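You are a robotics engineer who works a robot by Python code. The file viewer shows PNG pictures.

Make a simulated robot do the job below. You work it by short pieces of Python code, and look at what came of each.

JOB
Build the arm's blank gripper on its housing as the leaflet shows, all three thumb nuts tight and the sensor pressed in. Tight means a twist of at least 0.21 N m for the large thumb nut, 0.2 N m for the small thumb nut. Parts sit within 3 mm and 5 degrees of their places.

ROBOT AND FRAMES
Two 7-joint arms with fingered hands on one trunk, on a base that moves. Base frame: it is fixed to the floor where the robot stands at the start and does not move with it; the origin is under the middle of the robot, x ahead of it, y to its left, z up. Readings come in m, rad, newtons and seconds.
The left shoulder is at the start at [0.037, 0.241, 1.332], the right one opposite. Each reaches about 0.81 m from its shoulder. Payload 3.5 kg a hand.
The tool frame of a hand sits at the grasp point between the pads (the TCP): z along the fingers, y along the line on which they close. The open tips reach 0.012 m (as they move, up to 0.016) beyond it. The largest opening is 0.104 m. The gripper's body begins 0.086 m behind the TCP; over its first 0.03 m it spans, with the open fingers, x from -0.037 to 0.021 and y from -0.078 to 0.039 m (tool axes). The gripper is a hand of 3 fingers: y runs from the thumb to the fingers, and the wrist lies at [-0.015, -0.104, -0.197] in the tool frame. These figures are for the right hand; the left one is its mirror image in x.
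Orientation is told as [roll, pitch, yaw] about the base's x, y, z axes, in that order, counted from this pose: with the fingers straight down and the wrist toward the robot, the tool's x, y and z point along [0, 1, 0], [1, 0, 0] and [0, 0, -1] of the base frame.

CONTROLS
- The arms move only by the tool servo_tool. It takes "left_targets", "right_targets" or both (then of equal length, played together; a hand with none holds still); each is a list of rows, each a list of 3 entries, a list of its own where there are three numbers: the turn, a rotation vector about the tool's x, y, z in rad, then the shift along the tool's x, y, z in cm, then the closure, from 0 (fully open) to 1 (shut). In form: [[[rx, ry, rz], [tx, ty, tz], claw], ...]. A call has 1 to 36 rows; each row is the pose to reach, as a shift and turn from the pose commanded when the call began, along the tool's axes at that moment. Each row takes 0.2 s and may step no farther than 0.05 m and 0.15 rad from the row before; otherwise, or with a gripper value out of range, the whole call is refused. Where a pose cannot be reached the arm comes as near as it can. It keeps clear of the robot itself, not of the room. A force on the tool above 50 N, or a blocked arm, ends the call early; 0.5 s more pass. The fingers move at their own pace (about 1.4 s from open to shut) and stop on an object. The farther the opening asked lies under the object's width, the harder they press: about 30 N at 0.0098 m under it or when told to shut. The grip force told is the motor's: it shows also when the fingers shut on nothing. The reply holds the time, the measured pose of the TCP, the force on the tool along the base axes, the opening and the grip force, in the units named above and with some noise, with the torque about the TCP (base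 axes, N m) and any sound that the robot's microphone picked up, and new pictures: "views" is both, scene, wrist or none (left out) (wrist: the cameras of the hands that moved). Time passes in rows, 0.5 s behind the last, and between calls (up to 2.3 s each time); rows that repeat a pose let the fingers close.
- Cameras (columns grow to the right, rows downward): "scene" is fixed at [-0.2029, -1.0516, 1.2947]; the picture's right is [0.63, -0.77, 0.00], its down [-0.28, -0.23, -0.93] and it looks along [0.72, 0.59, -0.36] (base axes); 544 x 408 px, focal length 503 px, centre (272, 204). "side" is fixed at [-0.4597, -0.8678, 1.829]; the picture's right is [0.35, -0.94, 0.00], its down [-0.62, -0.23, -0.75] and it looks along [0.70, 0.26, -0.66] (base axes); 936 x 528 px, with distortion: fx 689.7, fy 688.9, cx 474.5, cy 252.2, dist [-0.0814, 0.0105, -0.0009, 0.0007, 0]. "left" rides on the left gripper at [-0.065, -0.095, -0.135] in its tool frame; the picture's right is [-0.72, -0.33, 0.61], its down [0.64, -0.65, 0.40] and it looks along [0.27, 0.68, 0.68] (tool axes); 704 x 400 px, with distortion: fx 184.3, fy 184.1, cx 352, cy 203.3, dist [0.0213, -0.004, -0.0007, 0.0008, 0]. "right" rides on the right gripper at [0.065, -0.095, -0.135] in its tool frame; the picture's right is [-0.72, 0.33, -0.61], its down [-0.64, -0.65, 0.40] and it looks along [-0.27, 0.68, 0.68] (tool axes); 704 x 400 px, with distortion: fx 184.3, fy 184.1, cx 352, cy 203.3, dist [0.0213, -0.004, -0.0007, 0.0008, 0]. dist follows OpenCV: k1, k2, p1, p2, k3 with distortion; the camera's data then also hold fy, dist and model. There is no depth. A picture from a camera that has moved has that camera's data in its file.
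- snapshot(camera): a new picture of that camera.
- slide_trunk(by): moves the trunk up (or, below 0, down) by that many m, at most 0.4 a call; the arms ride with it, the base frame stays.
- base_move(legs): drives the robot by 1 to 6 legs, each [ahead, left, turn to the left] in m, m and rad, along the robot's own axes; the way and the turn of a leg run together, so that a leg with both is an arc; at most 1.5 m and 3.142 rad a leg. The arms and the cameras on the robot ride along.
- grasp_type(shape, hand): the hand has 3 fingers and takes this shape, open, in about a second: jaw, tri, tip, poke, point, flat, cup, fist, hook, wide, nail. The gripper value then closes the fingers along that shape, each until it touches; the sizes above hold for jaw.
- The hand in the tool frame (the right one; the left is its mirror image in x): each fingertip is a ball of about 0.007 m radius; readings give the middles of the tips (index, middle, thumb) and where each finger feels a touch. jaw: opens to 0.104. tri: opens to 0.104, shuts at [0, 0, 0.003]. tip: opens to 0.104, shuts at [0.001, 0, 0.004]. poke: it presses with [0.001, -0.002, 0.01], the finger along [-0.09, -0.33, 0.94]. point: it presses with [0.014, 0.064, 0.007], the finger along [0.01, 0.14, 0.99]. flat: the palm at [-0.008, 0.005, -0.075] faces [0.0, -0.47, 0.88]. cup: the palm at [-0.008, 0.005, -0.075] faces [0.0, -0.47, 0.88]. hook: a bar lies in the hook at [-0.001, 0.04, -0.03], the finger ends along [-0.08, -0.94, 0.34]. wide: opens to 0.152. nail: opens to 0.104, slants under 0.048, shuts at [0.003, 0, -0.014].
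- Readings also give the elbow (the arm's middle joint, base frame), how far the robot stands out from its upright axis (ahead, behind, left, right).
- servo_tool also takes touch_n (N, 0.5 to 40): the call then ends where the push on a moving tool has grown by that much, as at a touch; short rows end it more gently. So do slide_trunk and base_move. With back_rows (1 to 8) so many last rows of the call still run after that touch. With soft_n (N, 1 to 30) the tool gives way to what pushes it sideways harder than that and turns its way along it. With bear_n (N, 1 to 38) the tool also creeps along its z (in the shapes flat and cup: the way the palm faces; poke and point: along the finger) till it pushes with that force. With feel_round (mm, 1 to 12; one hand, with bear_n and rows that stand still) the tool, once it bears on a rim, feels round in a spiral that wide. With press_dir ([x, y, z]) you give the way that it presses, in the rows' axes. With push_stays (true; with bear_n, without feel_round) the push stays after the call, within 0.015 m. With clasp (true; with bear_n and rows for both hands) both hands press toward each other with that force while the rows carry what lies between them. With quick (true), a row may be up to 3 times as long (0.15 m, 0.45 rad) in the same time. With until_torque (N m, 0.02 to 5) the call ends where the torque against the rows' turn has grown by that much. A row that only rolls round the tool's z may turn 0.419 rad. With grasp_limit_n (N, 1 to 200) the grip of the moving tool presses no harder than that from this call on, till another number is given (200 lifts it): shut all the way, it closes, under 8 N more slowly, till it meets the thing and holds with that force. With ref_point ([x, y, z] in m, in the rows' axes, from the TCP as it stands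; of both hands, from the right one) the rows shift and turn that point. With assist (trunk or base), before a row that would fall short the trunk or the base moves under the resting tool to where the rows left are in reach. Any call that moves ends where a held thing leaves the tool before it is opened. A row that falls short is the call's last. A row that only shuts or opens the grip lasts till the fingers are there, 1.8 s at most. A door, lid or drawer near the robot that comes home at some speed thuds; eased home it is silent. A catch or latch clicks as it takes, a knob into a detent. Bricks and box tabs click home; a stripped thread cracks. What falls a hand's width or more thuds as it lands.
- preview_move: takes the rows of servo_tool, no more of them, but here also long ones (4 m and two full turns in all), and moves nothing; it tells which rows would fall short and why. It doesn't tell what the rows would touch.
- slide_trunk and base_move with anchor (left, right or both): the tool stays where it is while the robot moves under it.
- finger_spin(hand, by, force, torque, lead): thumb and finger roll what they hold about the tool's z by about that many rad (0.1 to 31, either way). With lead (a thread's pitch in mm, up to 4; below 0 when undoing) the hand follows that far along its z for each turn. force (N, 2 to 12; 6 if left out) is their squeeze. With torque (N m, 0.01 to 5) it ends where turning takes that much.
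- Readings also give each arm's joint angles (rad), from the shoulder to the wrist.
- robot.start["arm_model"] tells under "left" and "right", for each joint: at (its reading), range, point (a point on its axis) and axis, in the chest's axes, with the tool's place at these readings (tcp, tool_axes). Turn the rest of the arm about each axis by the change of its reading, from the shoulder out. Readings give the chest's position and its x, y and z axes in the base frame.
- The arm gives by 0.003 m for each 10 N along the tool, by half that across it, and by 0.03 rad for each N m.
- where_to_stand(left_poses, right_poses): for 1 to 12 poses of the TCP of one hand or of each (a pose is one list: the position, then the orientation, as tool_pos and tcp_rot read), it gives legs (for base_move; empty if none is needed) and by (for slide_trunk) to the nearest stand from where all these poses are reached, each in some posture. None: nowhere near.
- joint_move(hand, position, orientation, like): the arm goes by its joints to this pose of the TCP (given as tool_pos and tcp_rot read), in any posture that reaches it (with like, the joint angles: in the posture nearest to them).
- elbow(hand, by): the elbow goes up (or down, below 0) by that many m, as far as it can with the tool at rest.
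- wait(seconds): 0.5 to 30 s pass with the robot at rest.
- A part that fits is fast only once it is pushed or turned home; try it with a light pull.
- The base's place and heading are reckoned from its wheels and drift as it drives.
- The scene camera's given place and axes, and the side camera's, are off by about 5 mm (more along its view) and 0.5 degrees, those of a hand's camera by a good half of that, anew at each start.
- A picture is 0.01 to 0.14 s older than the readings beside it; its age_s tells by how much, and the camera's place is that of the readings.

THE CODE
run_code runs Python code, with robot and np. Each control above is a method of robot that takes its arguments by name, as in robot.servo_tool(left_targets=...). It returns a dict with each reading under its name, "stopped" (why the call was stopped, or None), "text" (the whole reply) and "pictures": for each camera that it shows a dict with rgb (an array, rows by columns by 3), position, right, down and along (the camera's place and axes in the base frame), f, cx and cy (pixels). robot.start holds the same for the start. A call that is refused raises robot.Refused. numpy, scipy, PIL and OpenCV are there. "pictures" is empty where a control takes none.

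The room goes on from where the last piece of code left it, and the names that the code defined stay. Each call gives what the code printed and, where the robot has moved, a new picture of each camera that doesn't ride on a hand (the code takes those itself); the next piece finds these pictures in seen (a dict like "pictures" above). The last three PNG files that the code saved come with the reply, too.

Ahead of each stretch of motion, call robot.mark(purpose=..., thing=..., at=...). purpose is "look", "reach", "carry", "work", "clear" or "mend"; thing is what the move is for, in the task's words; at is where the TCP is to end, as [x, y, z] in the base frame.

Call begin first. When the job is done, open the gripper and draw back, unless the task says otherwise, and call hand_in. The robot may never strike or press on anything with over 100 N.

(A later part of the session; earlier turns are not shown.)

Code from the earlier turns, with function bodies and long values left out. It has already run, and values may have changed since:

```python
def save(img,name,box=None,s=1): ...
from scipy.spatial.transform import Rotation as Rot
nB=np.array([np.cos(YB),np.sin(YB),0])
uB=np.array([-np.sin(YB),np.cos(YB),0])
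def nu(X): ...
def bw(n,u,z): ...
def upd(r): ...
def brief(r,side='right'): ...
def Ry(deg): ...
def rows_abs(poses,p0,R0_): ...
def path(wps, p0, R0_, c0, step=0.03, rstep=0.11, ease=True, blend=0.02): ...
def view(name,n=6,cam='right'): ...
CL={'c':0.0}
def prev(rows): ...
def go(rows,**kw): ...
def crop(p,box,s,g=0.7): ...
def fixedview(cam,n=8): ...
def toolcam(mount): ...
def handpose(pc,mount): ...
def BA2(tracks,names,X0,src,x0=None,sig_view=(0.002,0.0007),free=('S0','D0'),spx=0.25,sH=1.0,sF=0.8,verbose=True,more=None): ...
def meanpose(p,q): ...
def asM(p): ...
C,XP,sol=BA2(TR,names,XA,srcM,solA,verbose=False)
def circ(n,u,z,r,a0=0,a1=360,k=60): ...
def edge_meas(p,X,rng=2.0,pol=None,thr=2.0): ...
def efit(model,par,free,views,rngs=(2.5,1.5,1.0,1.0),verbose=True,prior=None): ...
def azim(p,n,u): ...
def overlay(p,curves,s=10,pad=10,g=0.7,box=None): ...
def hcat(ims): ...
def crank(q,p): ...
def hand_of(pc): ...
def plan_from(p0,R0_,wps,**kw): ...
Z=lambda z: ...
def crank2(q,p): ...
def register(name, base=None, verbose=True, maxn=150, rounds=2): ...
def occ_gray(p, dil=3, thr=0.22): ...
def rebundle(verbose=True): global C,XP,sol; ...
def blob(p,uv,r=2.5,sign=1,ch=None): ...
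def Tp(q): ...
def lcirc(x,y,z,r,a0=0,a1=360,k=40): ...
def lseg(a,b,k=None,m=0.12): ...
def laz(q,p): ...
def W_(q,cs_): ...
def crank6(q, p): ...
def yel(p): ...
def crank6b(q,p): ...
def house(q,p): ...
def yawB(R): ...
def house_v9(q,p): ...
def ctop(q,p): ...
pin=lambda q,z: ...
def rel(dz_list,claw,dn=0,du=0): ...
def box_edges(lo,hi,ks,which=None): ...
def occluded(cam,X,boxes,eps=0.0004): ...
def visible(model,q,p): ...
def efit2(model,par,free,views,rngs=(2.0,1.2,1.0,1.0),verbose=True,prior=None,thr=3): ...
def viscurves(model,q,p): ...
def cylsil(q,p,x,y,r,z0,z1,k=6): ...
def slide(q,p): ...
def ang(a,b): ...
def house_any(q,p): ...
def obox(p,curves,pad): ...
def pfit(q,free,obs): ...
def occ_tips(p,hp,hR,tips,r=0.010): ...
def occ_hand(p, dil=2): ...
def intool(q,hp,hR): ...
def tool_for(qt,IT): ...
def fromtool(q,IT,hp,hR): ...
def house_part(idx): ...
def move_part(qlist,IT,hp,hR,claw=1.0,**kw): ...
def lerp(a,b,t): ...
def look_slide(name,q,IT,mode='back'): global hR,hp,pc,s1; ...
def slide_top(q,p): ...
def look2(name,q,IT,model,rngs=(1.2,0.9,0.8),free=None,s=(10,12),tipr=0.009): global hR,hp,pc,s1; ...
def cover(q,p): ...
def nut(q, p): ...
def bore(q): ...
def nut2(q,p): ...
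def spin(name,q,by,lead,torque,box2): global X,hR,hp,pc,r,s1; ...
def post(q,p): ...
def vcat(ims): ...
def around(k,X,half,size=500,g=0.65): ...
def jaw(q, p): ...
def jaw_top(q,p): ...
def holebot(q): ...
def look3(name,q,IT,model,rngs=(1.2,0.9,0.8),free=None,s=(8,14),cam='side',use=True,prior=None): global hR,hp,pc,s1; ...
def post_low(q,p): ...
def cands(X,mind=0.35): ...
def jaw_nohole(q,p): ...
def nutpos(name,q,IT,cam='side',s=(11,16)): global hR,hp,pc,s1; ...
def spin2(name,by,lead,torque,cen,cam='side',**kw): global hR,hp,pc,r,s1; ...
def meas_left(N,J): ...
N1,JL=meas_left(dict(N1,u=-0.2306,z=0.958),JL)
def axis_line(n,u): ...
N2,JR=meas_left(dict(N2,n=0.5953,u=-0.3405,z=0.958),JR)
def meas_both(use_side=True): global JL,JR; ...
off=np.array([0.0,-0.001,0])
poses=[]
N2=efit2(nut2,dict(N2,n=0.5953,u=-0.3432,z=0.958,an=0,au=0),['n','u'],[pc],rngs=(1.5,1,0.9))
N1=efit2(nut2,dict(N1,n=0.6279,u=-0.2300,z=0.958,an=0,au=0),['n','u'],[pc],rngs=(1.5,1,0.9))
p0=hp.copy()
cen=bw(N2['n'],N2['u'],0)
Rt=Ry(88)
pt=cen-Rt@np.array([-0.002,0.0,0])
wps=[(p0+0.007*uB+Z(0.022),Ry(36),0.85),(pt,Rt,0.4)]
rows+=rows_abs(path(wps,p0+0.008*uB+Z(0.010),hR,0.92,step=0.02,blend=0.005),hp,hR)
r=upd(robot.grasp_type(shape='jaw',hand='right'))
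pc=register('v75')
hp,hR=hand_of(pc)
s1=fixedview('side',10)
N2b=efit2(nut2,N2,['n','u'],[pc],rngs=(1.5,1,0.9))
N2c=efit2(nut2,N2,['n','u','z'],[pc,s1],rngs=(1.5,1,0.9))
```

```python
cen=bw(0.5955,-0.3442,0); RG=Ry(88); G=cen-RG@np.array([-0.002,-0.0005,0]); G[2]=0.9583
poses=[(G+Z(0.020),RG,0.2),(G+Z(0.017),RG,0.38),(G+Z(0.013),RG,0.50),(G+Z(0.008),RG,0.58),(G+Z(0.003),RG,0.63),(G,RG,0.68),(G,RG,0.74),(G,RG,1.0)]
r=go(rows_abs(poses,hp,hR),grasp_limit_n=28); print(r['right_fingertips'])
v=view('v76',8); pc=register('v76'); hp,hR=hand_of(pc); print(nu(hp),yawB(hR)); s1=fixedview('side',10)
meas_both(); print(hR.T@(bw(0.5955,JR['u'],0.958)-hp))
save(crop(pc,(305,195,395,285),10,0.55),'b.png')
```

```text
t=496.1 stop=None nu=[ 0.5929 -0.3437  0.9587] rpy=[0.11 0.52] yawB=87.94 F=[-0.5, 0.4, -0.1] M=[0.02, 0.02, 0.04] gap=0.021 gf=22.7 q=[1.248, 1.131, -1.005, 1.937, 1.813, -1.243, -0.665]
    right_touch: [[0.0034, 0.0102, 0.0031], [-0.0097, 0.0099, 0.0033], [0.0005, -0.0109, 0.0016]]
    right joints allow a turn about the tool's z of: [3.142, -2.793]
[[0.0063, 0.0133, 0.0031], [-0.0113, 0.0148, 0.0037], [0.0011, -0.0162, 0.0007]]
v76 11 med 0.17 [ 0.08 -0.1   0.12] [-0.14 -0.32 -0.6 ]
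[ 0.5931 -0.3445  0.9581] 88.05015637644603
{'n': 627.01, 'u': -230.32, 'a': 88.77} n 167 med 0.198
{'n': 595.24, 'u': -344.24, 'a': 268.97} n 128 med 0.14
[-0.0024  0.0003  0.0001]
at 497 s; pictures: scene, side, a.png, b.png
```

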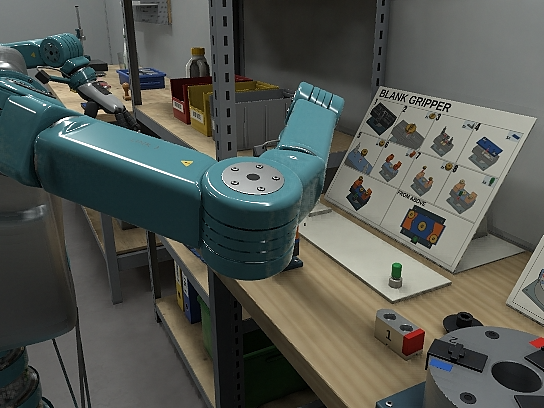

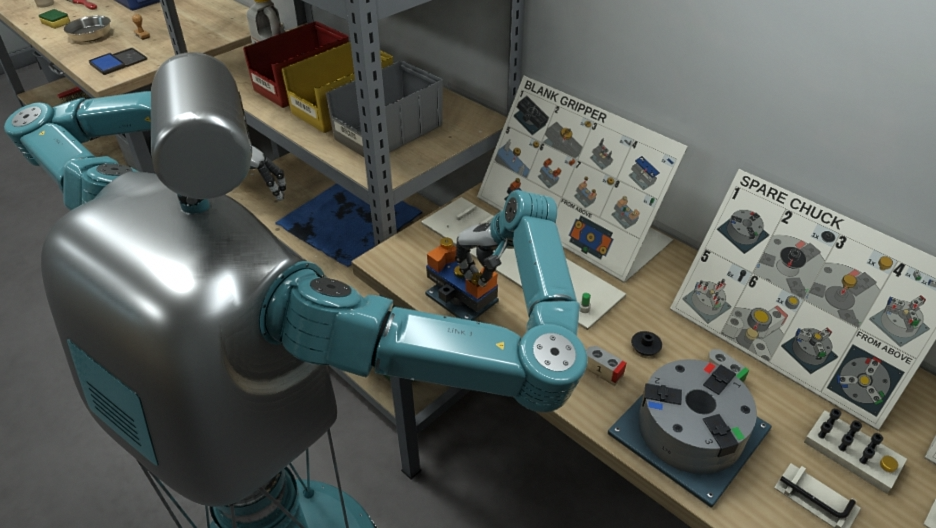

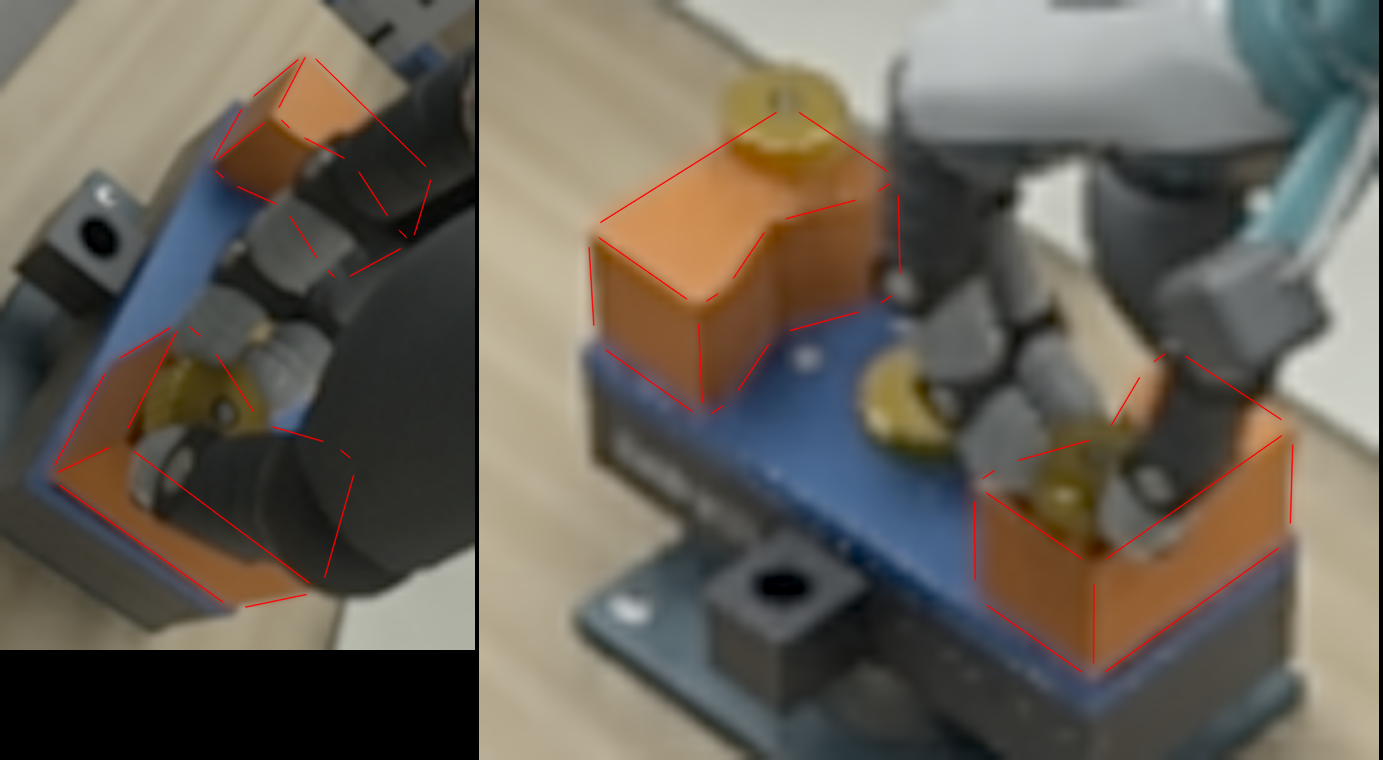

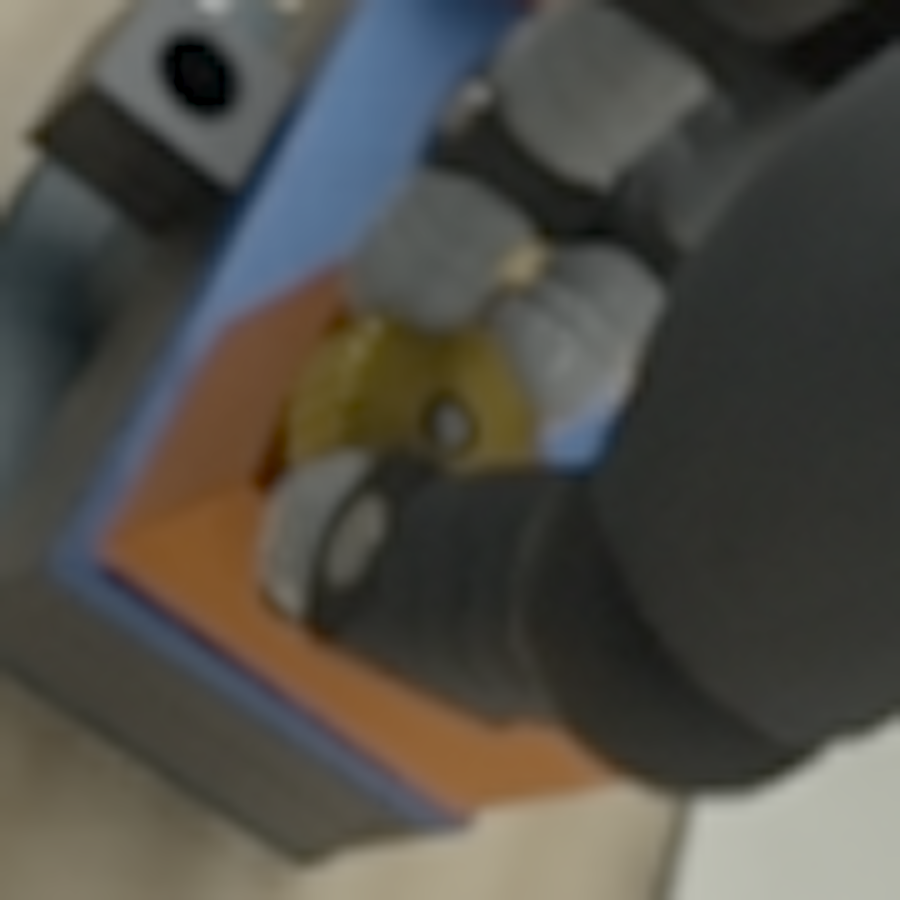

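```python
d=hR.T@(0.0048*uB)*100
r=go([[[0,0,0],(d*k).tolist(),1.0] for k in (0.2,0.45,0.7,0.9,1.0)],touch_n=8); print(r['right_fingertips'])
v=view('v77',8); pc=register('v77'); hp,hR=hand_of(pc); print(nu(hp),yawB(hR)); s1=fixedview('side',10)
JR['u']+=0.004; JL['u']-=0.001; meas_both(); print(hR.T@(bw(0.5955,JR['u'],0.958)-hp))
```

```text
t=498.7 stop=None nu=[ 0.5938 -0.3402  0.9591] rpy=[0.17 0.52] yawB=87.94 F=[-2.1, -1.3, 0.7] M=[-0.01, -0.04, 0.02] gap=0.0162 gf=27.7 q=[1.25, 1.121, -1.007, 1.941, 1.806, -1.243, -0.653]
    right_touch: [[0.0045, 0.0086, 0.0031], [-0.0096, 0.0097, 0.0043], [0.0002, -0.0108, 0.0018]]
    right joints allow a turn about the tool's z of: [3.491, -2.793]
[[0.0074, 0.0124, 0.0035], [-0.0113, 0.0148, 0.0037], [0.0011, -0.0162, 0.0007]]
v77 13 med 0.21 [ 0.09 -0.14  0.09] [-0.56 -0.06 -1.07]
[ 0.593  -0.3405  0.9584] 88.06693656449339
{'n': 627.2, 'u': -230.58, 'a': 88.25} n 175 med 0.177
{'n': 595.36, 'u': -340.9, 'a': 268.66} n 129 med 0.151
[-0.0025 -0.0003  0.0004]
at 499 s; pictures: scene, side, a.png
```

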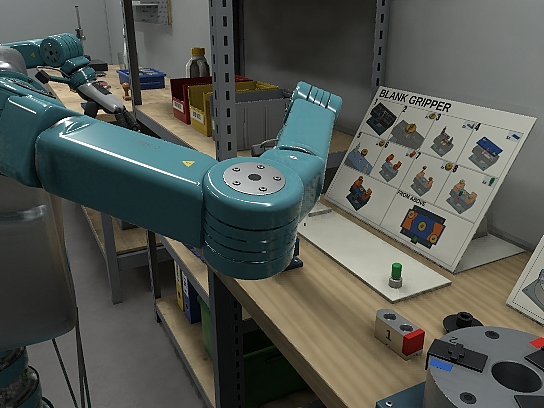

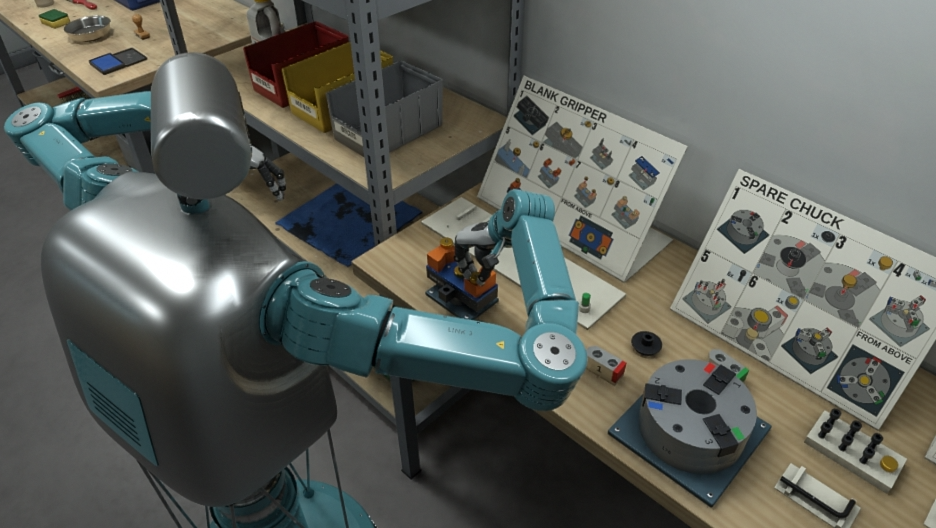

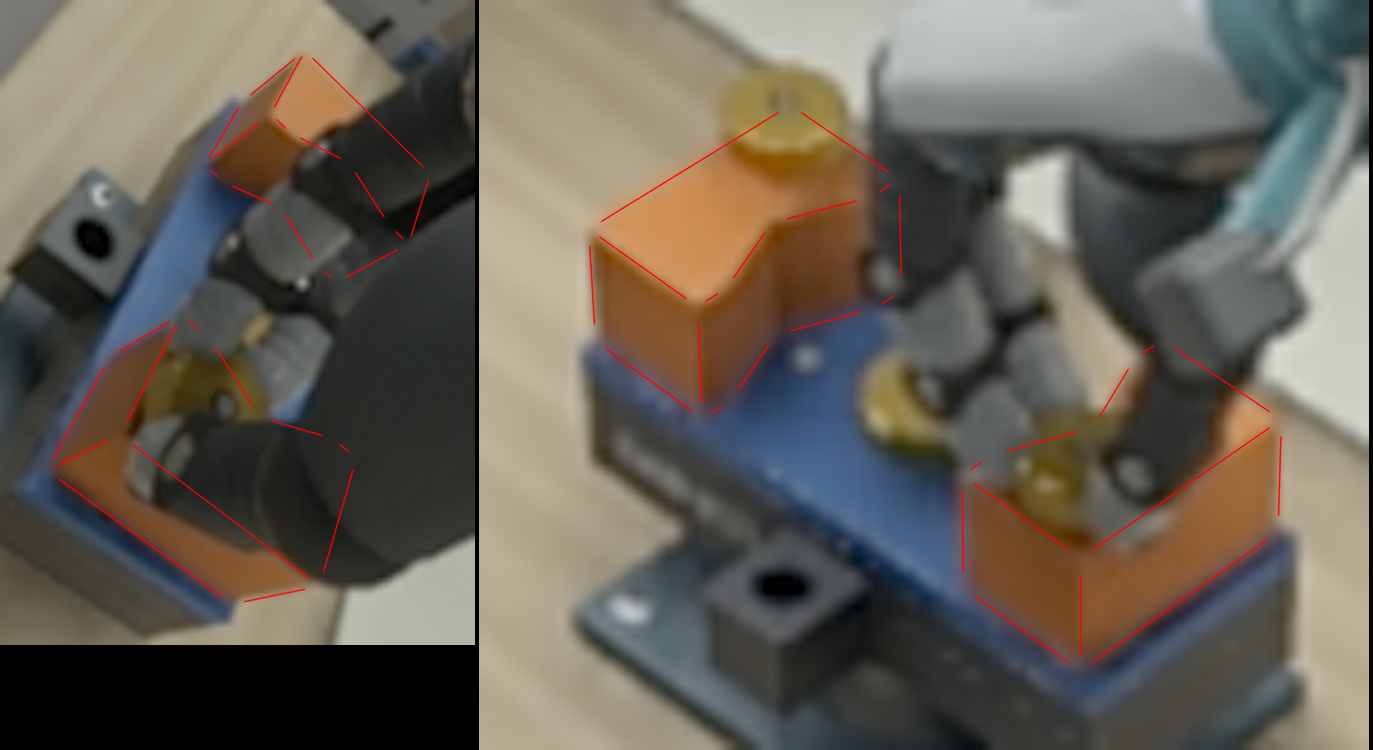

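```python
robot.mark(purpose='work',thing='second small thumb nut',at=list(map(float,hp)))
cen=bw(0.5957,-0.3393,0); off=np.array([-0.0024,0.0,0])
poses=[]
for i in range(24):
    R_=hR@Rot.from_rotvec([0,0,0.035*(i+0.3)]).as_matrix(); p_=cen-R_@off; p_[2]=hp[2]-0.0002
    w=min(1,(i+1)/2); poses.append((hp*(1-w)+p_*w,R_,1.0))
rows=rows_abs(poses,hp,hR)
r=go(rows,until_torque=0.28); print(r['right_fingertips'])
v=view('v78',8); pc=register('v78'); hp,hR=hand_of(pc); print(nu(hp),yawB(hR)); s1=fixedview('side',10)
JR['u']+=0.001; meas_both()
```

```text
t=503.5 stop=stopped in row 16 (right hand): the held thing left the tool; the commanded pose is now the measured one nu=[ 0.5954 -0.3311  0.96  ] rpy=[0. 0.] yawB=61.30 F=[5.7, 4.8, -1.2] M=[-0.02, 0.0, 0.02] gap=0.0048 gf=27.9 q=[1.223, 1.201, -1.016, 2.15, 1.477, -1.086, -0.019]
    right_touch: [-, [-0.0072, 0.0007, 0.0023], -]
    right joints allow a turn about the tool's z of: [2.618, -3.142]
    stopped in row 16 (right hand): the held thing left the tool; the commanded pose is now the measured one
[[0.0051, 0.0049, 0.0017], [-0.0104, 0.0052, 0.002], [0.0132, 0.0056, -0.0045]]
v78 18 med 0.22 [ 0.15 -0.07  0.09] [-0.24 -0.84 -1.07]
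[ 0.5953 -0.3329  0.9592] 61.31981298109778
{'n': 626.53, 'u': -230.07, 'a': 88.77} n 202 med 0.212
{'n': 594.5, 'u': -343.94, 'a': 268.8} n 163 med 0.147
at 504 s; pictures: scene, side, a.png
```

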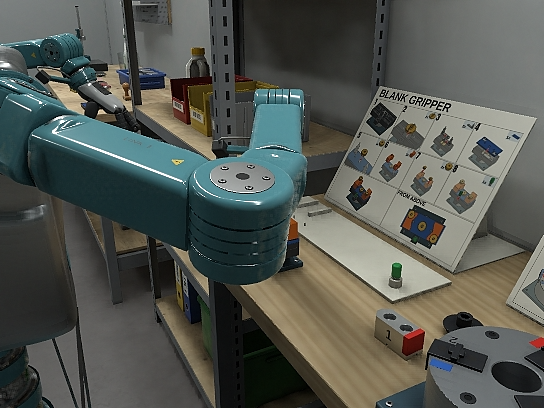

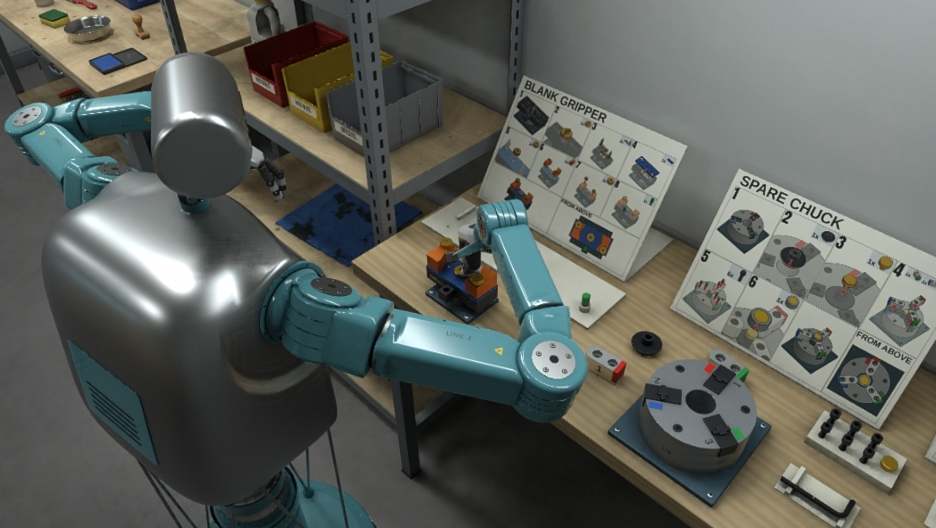

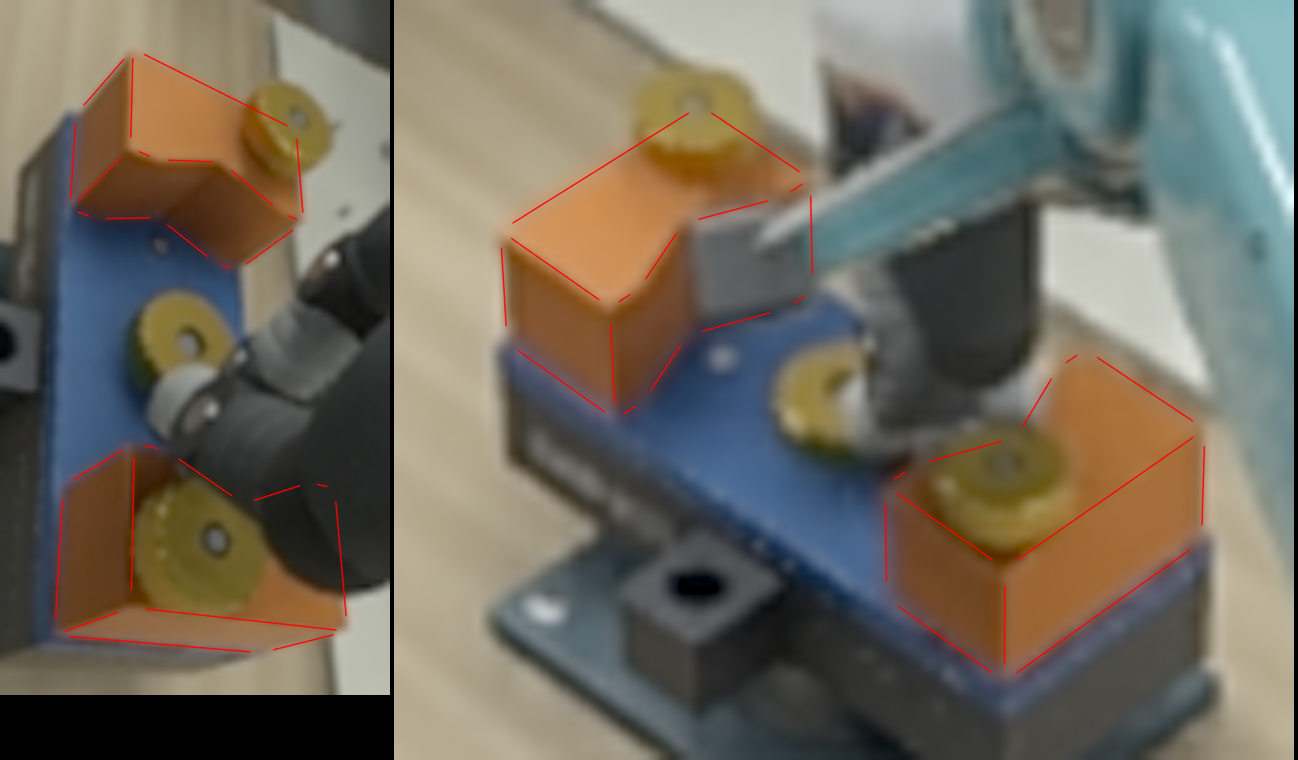

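```python
p0=hp.copy(); cen=bw(0.5955,-0.3442,0); Rt=Ry(90); pt=cen.copy(); pt[2]=0.982
e=0.9*uB+0.43*nB
rows=rows_abs([(p0+0.004*e+Z(0.001),hR,1.0),(p0+0.007*e+Z(0.010),hR,0.95)],hp,hR)
wps=[(p0+0.006*e+Z(0.023),Ry(67),0.85),(pt,Rt,0.5)]
rows+=rows_abs(path(wps,p0+0.007*e+Z(0.010),hR,0.95,step=0.02,blend=0.005),hp,hR)
t=prev(rows)
robot.mark(purpose='mend',thing='second small thumb nut',at=list(map(float,pt-Z(0.024))))
r=go(rows)
r=upd(robot.grasp_type(shape='tip',hand='right')); CL['c']=0; brief(r)
v=view('v79',8); pc=register('v79'); hp,hR=hand_of(pc); print(nu(hp),yawB(hR)); s1=fixedview('side',10); occ_hand(pc,1)
N2=efit2(nut2,dict(N2,n=0.5955,u=-0.3442,z=0.9581),['n','u'],[pc],rngs=(1.5,1,0.9))
RG=Ry(90); G=bw(N2['n'],N2['u'],0)-RG@np.array([-0.0003,0.0005,0]); G[2]=0.9582
poses=[(G+Z(0.020),RG,0.2),(G+Z(0.017),RG,0.38),(G+Z(0.013),RG,0.50),(G+Z(0.008),RG,0.58),(G+Z(0.003),RG,0.63),(G,RG,0.67)]
r=go(rows_abs(poses,hp,hR)); print(r['right_fingertips'])
v=view('v80',10); pc=register('v80'); hp,hR=hand_of(pc); print(nu(hp),yawB(hR)); s1=fixedview('side',10); occ_hand(pc,0)
N2b=efit2(nut2,N2,['n','u'],[pc],rngs=(1.5,1,0.9)); print(intool(N2b,hp,hR)[0])
save(hcat([overlay(pc,viscurves(nut2,N2b,pc),10,24,0.55),overlay(s1,viscurves(nut2,N2b,s1),16,16,0.6)]),'b.png')
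```

```text
8 ['every row is in reach']
t=505.7 stop=None nu=[ 0.5937 -0.3461  0.982 ] rpy=[0.11 0.29] yawB=90.01 F=[0.0, -0.4, 0.4] M=[0.0, -0.02, -0.02] gap=0.0499 gf=0.0 q=[1.269, 1.112, -0.946, 1.918, 1.85, -1.326, -0.679]
    right joints allow a turn about the tool's z of: [3.142, -2.618]
t=506.6 stop=None nu=[ 0.5937 -0.3461  0.982 ] rpy=[0.11 0.29] yawB=89.89 F=[-0.3, 0.2, -0.8] M=[-0.01, 0.01, 0.0] gap=0.0963 gf=0.1 q=[1.267, 1.114, -0.946, 1.918, 1.848, -1.325, -0.677]
v79 17 med 0.16 [ 0.01 -0.12  0.07] [-0.12 -0.14 -0.42]
[ 0.5945 -0.3468  0.9817] 89.92752314084939
{'n': 596.19, 'u': -343.79} n 67 med 0.286
t=511.9 stop=None nu=[ 0.5954 -0.3439  0.9581] rpy=[0.11 0.29] yawB=89.89 F=[-0.9, 0.1, 0.7] M=[-0.01, -0.01, 0.04] gap=0.0341 gf=0.0 q=[1.216, 1.107, -0.963, 1.915, 1.813, -1.278, -0.703]
    right joints allow a turn about the tool's z of: [3.142, -2.618]
[[0.0001, 0.0212, 0.004], [-0.009, -0.0042, -0.0472], [0.0004, -0.0248, 0.0038]]
v80 13 med 0.2 [ 0.04 -0.12  0.09] [-0.26  0.17 -0.53]
[ 0.5957 -0.3441  0.9575] 89.95214174315227
{'n': 595.87, 'u': -343.74} n 52 med 0.17
[-0.0001  0.0004 -0.0006]
at 512 s; pictures: scene, side, b.png
```

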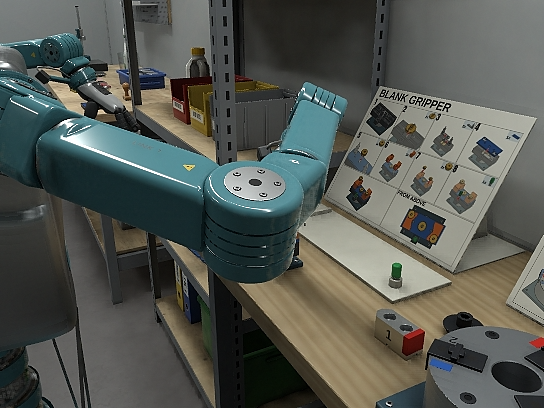

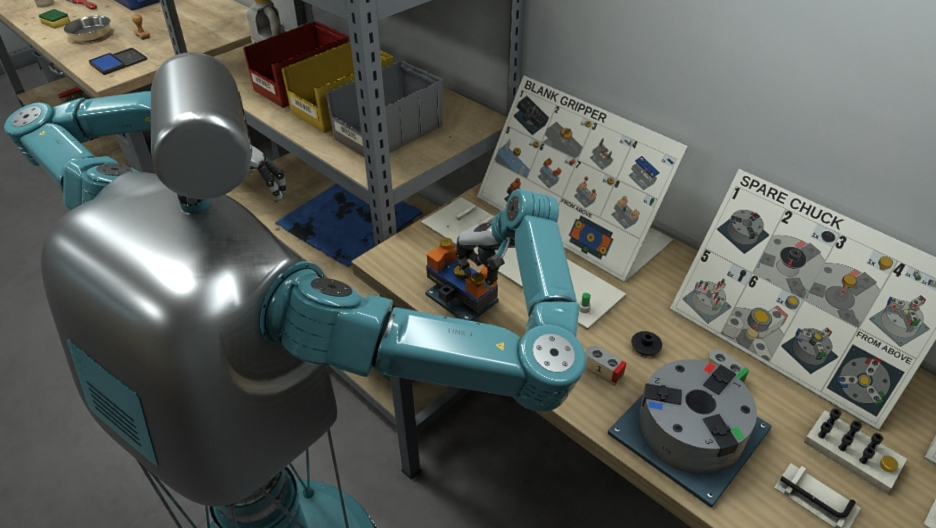

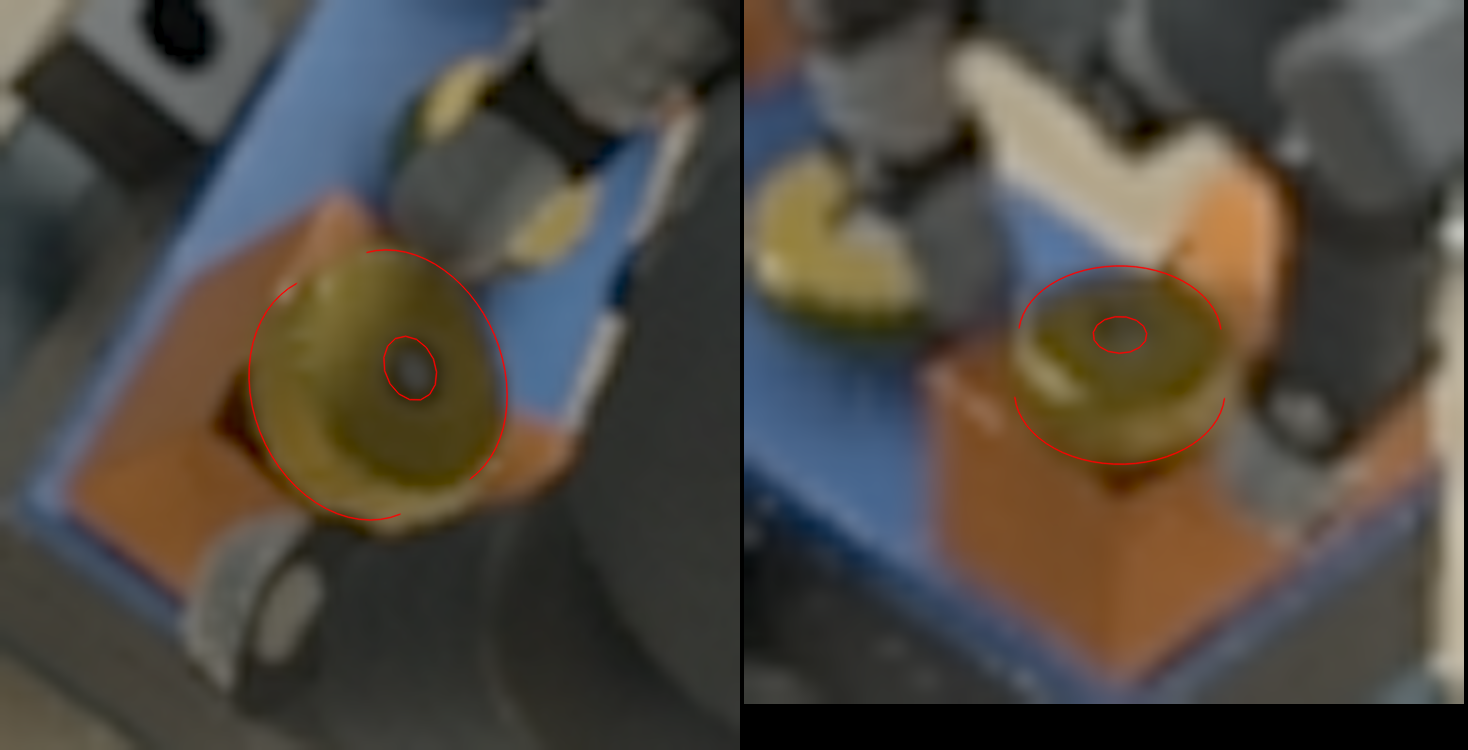

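```python
s0=np.array([-0.05,0.03,0]); d=hR.T@(0.0050*uB)*100
rows=[[[0,0,0],s0.tolist(),0.73],[[0,0,0],s0.tolist(),1.0]]+[[[0,0,0],(s0+d*k).tolist(),1.0] for k in (0.2,0.45,0.7,0.9,1.0)]
r=go(rows,grasp_limit_n=30); print(r['right_fingertips'],nu(np.array(r['right_force'])))
v=view('v81',10); pc=register('v81'); hp,hR=hand_of(pc); print(nu(hp),yawB(hR)); s1=fixedview('side',10)
JR['u']=-0.3398; meas_both(); print(hR.T@(bw(0.5958,JR['u'],0.958)-hp))
save(hcat([crop(C['v63'],(315,205,385,275),10,0.5),crop(pc,(315,205,385,275),10,0.5)]),'b.png')
```

```text
t=514.2 stop=None nu=[ 0.5971 -0.3405  0.9583] rpy=[0.06 0.29] yawB=89.61 F=[-0.4, -3.1, -0.3] M=[-0.01, -0.03, -0.15] gap=0.0208 gf=29.5 q=[1.22, 1.096, -0.965, 1.913, 1.803, -1.278, -0.688]
    right_touch: [[0.0016, 0.012, 0.0042], -, [0.001, -0.0125, 0.0022]]
    right joints allow a turn about the tool's z of: [3.142, -2.618]
[[0.0008, 0.0152, 0.0043], [-0.0092, -0.0015, -0.0593], [0.0014, -0.017, 0.0021]] [ 0.8536 -3.0069 -0.3   ]
v81 14 med 0.22 [ 0.04 -0.11  0.08] [-0.51  0.25 -0.55]
[ 0.5968 -0.341   0.9575] 89.63415152009905
{'n': 626.38, 'u': -230.32, 'a': 88.9} n 182 med 0.225
{'n': 595.06, 'u': -341.15, 'a': 269.57} n 122 med 0.129
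[ 0.001  -0.0002 -0.0005]
at 514 s; pictures: scene, side, a.png, b.png
```

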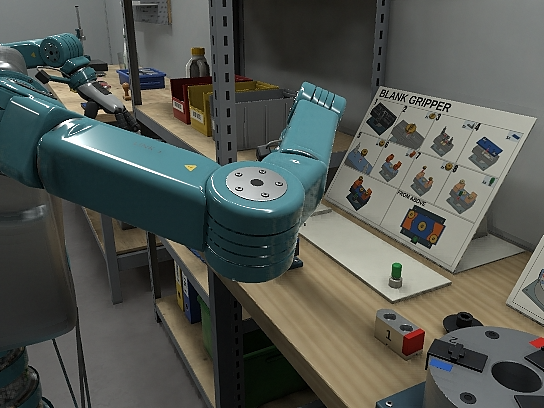

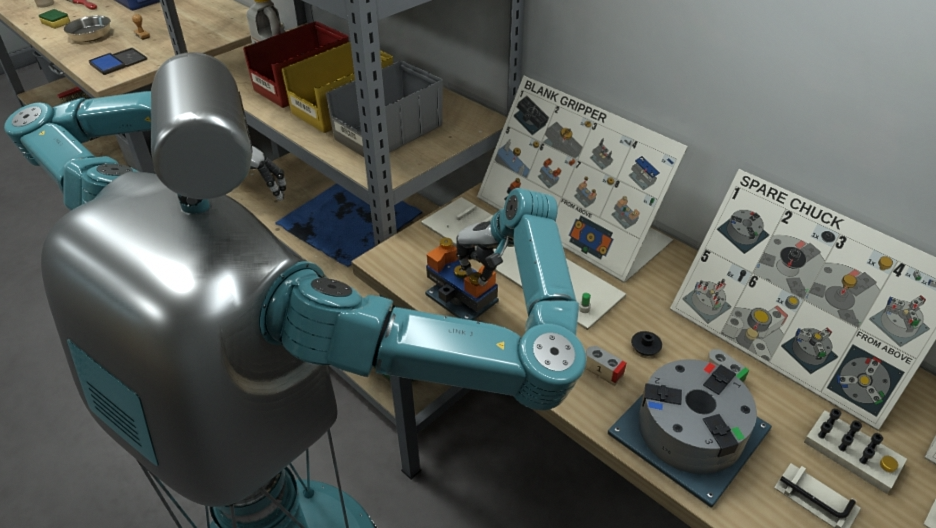

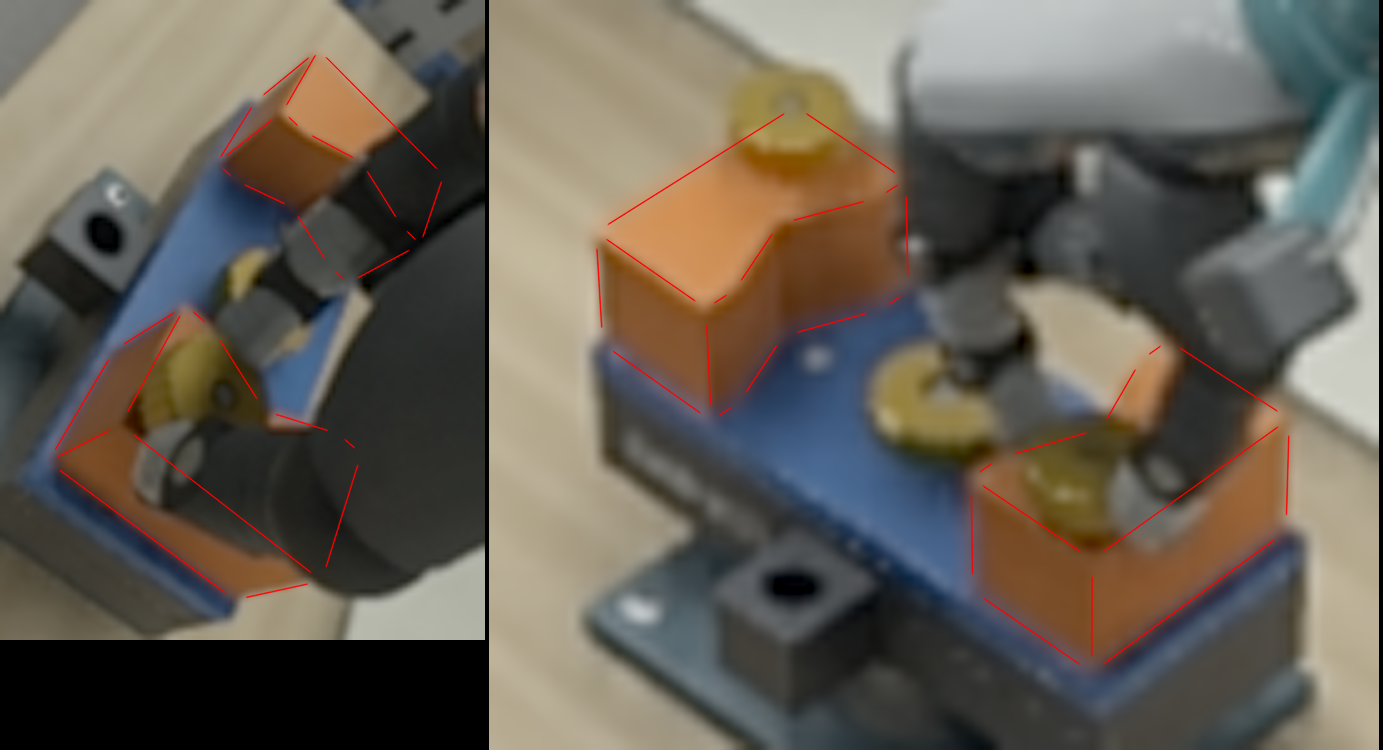

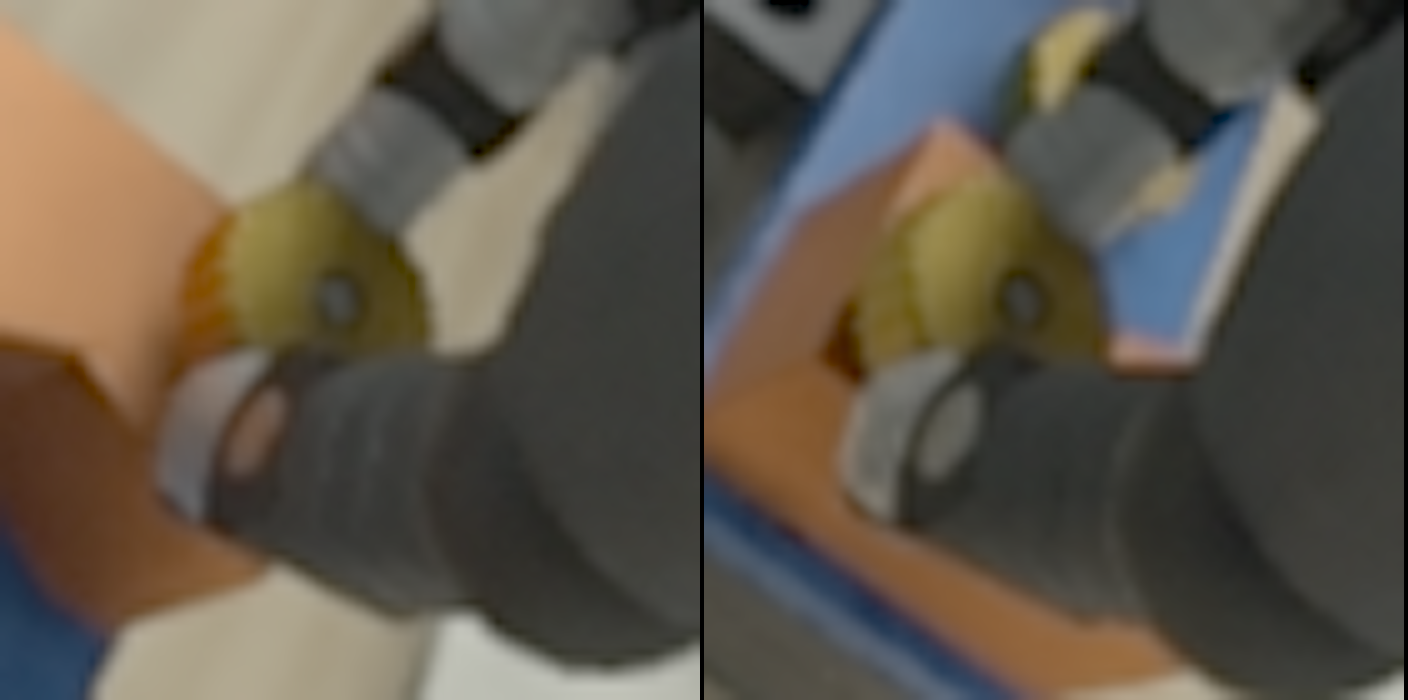

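```python
robot.mark(purpose='work',thing='second small thumb nut',at=list(map(float,hp)))
rows=[[[0,0,0.025*(i+1)],[0,0,0],1.0] for i in range(16)]
r=go(rows,until_torque=0.30,ref_point=[0.001,0.0,0]); print(r['right_fingertips'],nu(np.array(r['right_force'])))
v=view('v82',10); pc=register('v82'); hp,hR=hand_of(pc); print(nu(hp),yawB(hR)); s1=fixedview('side',10)
meas_both(); print(hR.T@(bw(0.5958,JR['u'],0.958)-hp))
save(hcat([crop(C['v81'],(315,205,385,275),10,0.5),crop(pc,(315,205,385,275),10,0.5)]),'b.png')
```

```text
t=517.7 stop=None nu=[ 0.5964 -0.3378  0.9586] rpy=[0.23 0.29] yawB=67.15 F=[-1.3, 0.4, -0.5] M=[0.01, -0.04, 0.09] gap=0.0199 gf=30.0 q=[1.234, 1.201, -1.019, 2.098, 1.578, -1.098, -0.188]
    right_touch: [[0.0011, 0.0107, 0.0022], -, [-0.0034, -0.0122, 0.0018]]
    right joints allow a turn about the tool's z of: [3.142, -3.142]
[[0.0008, 0.0152, 0.0043], [-0.0092, -0.0015, -0.0593], [-0.0024, -0.0158, 0.0026]] [-1.3525 -0.1445 -0.5   ]
v82 16 med 0.18 [ 0.05 -0.09  0.08] [-0.06 -0.66 -0.55]
[ 0.5959 -0.3393  0.9574] 67.17147962252487
{'n': 626.66, 'u': -231.63, 'a': 88.6} n 208 med 0.217
{'n': 595.27, 'u': -339.68, 'a': 267.98} n 124 med 0.14
[-0.0001 -0.0004 -0.0006]
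at 518 s; pictures: scene, side, a.png, b.png
```

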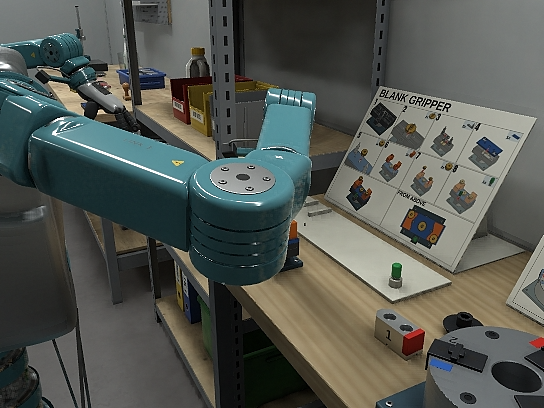

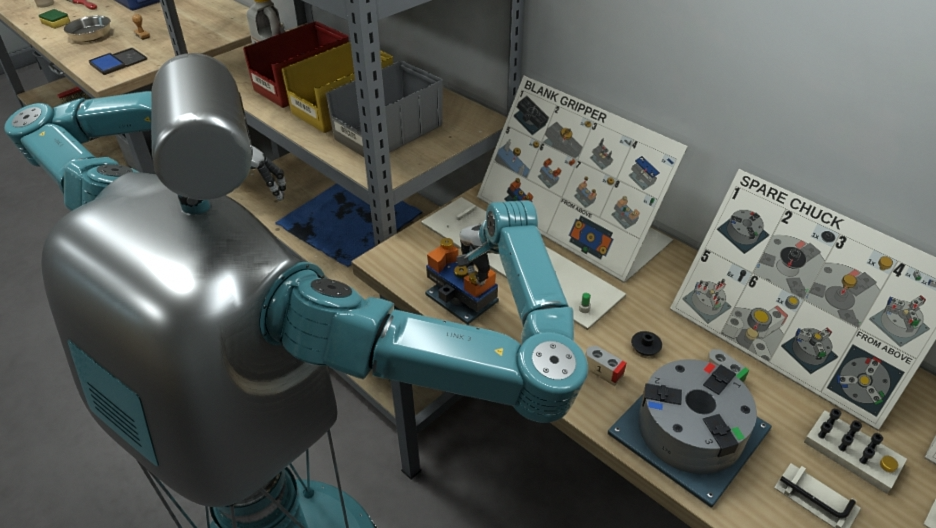

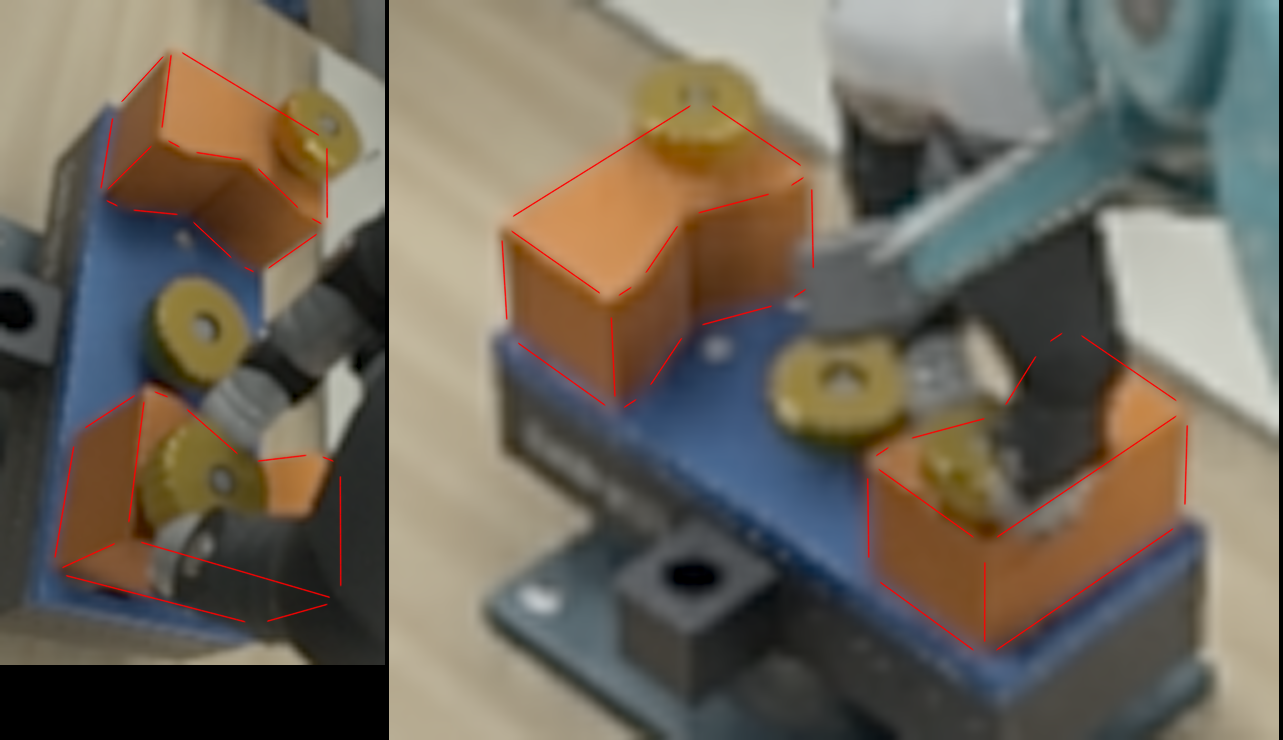

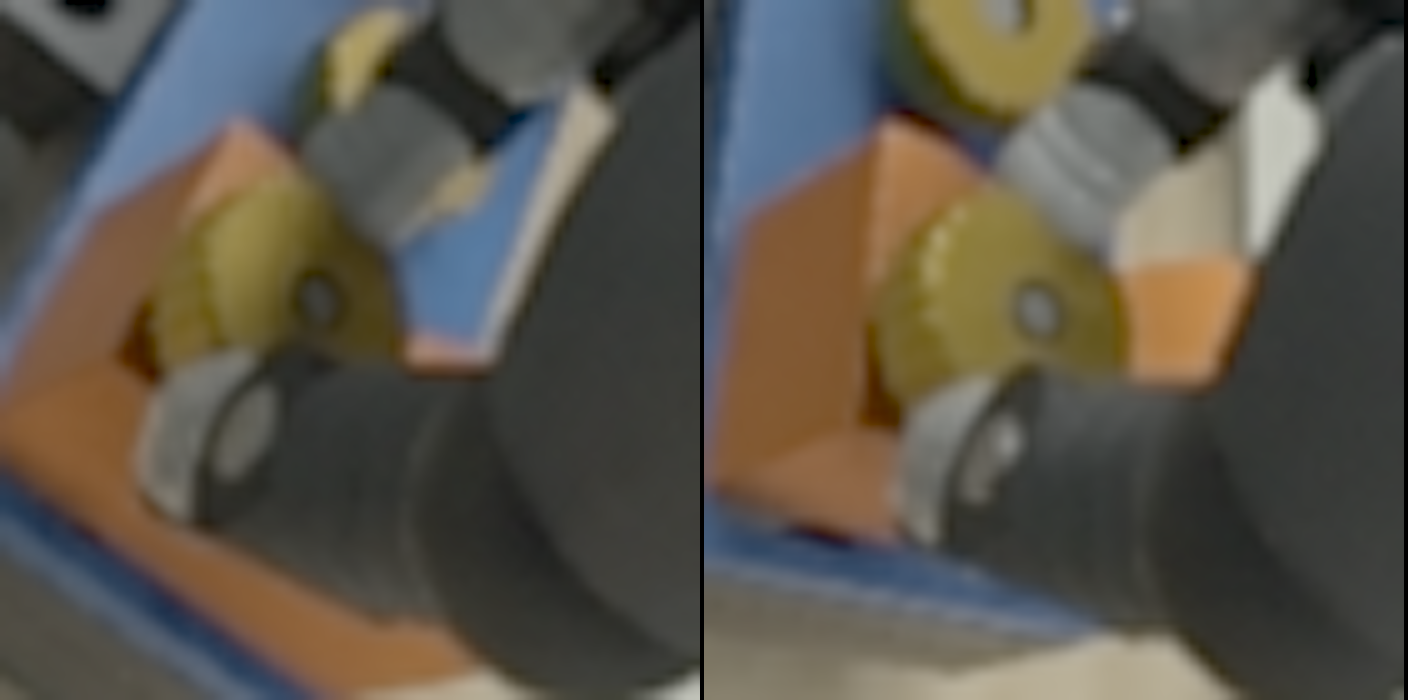

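```python
rows=[[[0,0,0.025*(i+1)],[0,0,0.01],1.0] for i in range(30)]
t=prev(rows)
r=go(rows,until_torque=0.17,ref_point=[-0.0002,-0.0002,0]); print(r['right_fingertips'],nu(np.array(r['right_force'])))
v=view('v83',10); pc=register('v83'); hp,hR=hand_of(pc); print(nu(hp),yawB(hR)); s1=fixedview('side',10)
meas_both(False); print(hR.T@(bw(0.5958,JR['u'],0.958)-hp))
save(hcat([crop(C['v82'],(315,205,385,275),10,0.5),crop(pc,(315,205,385,275),10,0.5)]),'b.png')
```

```text
30 ['every row is in reach']
t=519.6 stop=stopped in row 6 (right hand): the torque grew by the amount asked; the commanded pose is now the measured one nu=[ 0.5965 -0.3377  0.9586] rpy=[0.23 0.06] yawB=60.50 F=[-0.9, 0.1, 0.5] M=[0.03, -0.02, 0.24] gap=0.0199 gf=30.1 q=[1.225, 1.218, -1.019, 2.149, 1.484, -1.077, -0.021]
    right_touch: [[0.0005, 0.0111, 0.0021], -, [-0.0023, -0.0117, 0.002]]
    right joints allow a turn about the tool's z of: [2.618, -3.142]
    stopped in row 6 (right hand): the torque grew by the amount asked; the commanded pose is now the measured one
[[0.0008, 0.0152, 0.0043], [-0.0092, -0.0015, -0.0593], [-0.0024, -0.0158, 0.0026]] [-0.8666 -0.2626  0.5   ]
v83 18 med 0.17 [ 0.03 -0.08  0.05] [-0.45 -0.89 -0.95]
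[ 0.5959 -0.3393  0.9574] 60.50748236083293
{'n': 626.65, 'u': -231.49, 'a': 88.78} n 105 med 0.294
{'n': 595.01, 'u': -339.55, 'a': 267.76} n 48 med 0.114
[-0.0001 -0.0002 -0.0006]
at 520 s; pictures: scene, side, a.png, b.png
```

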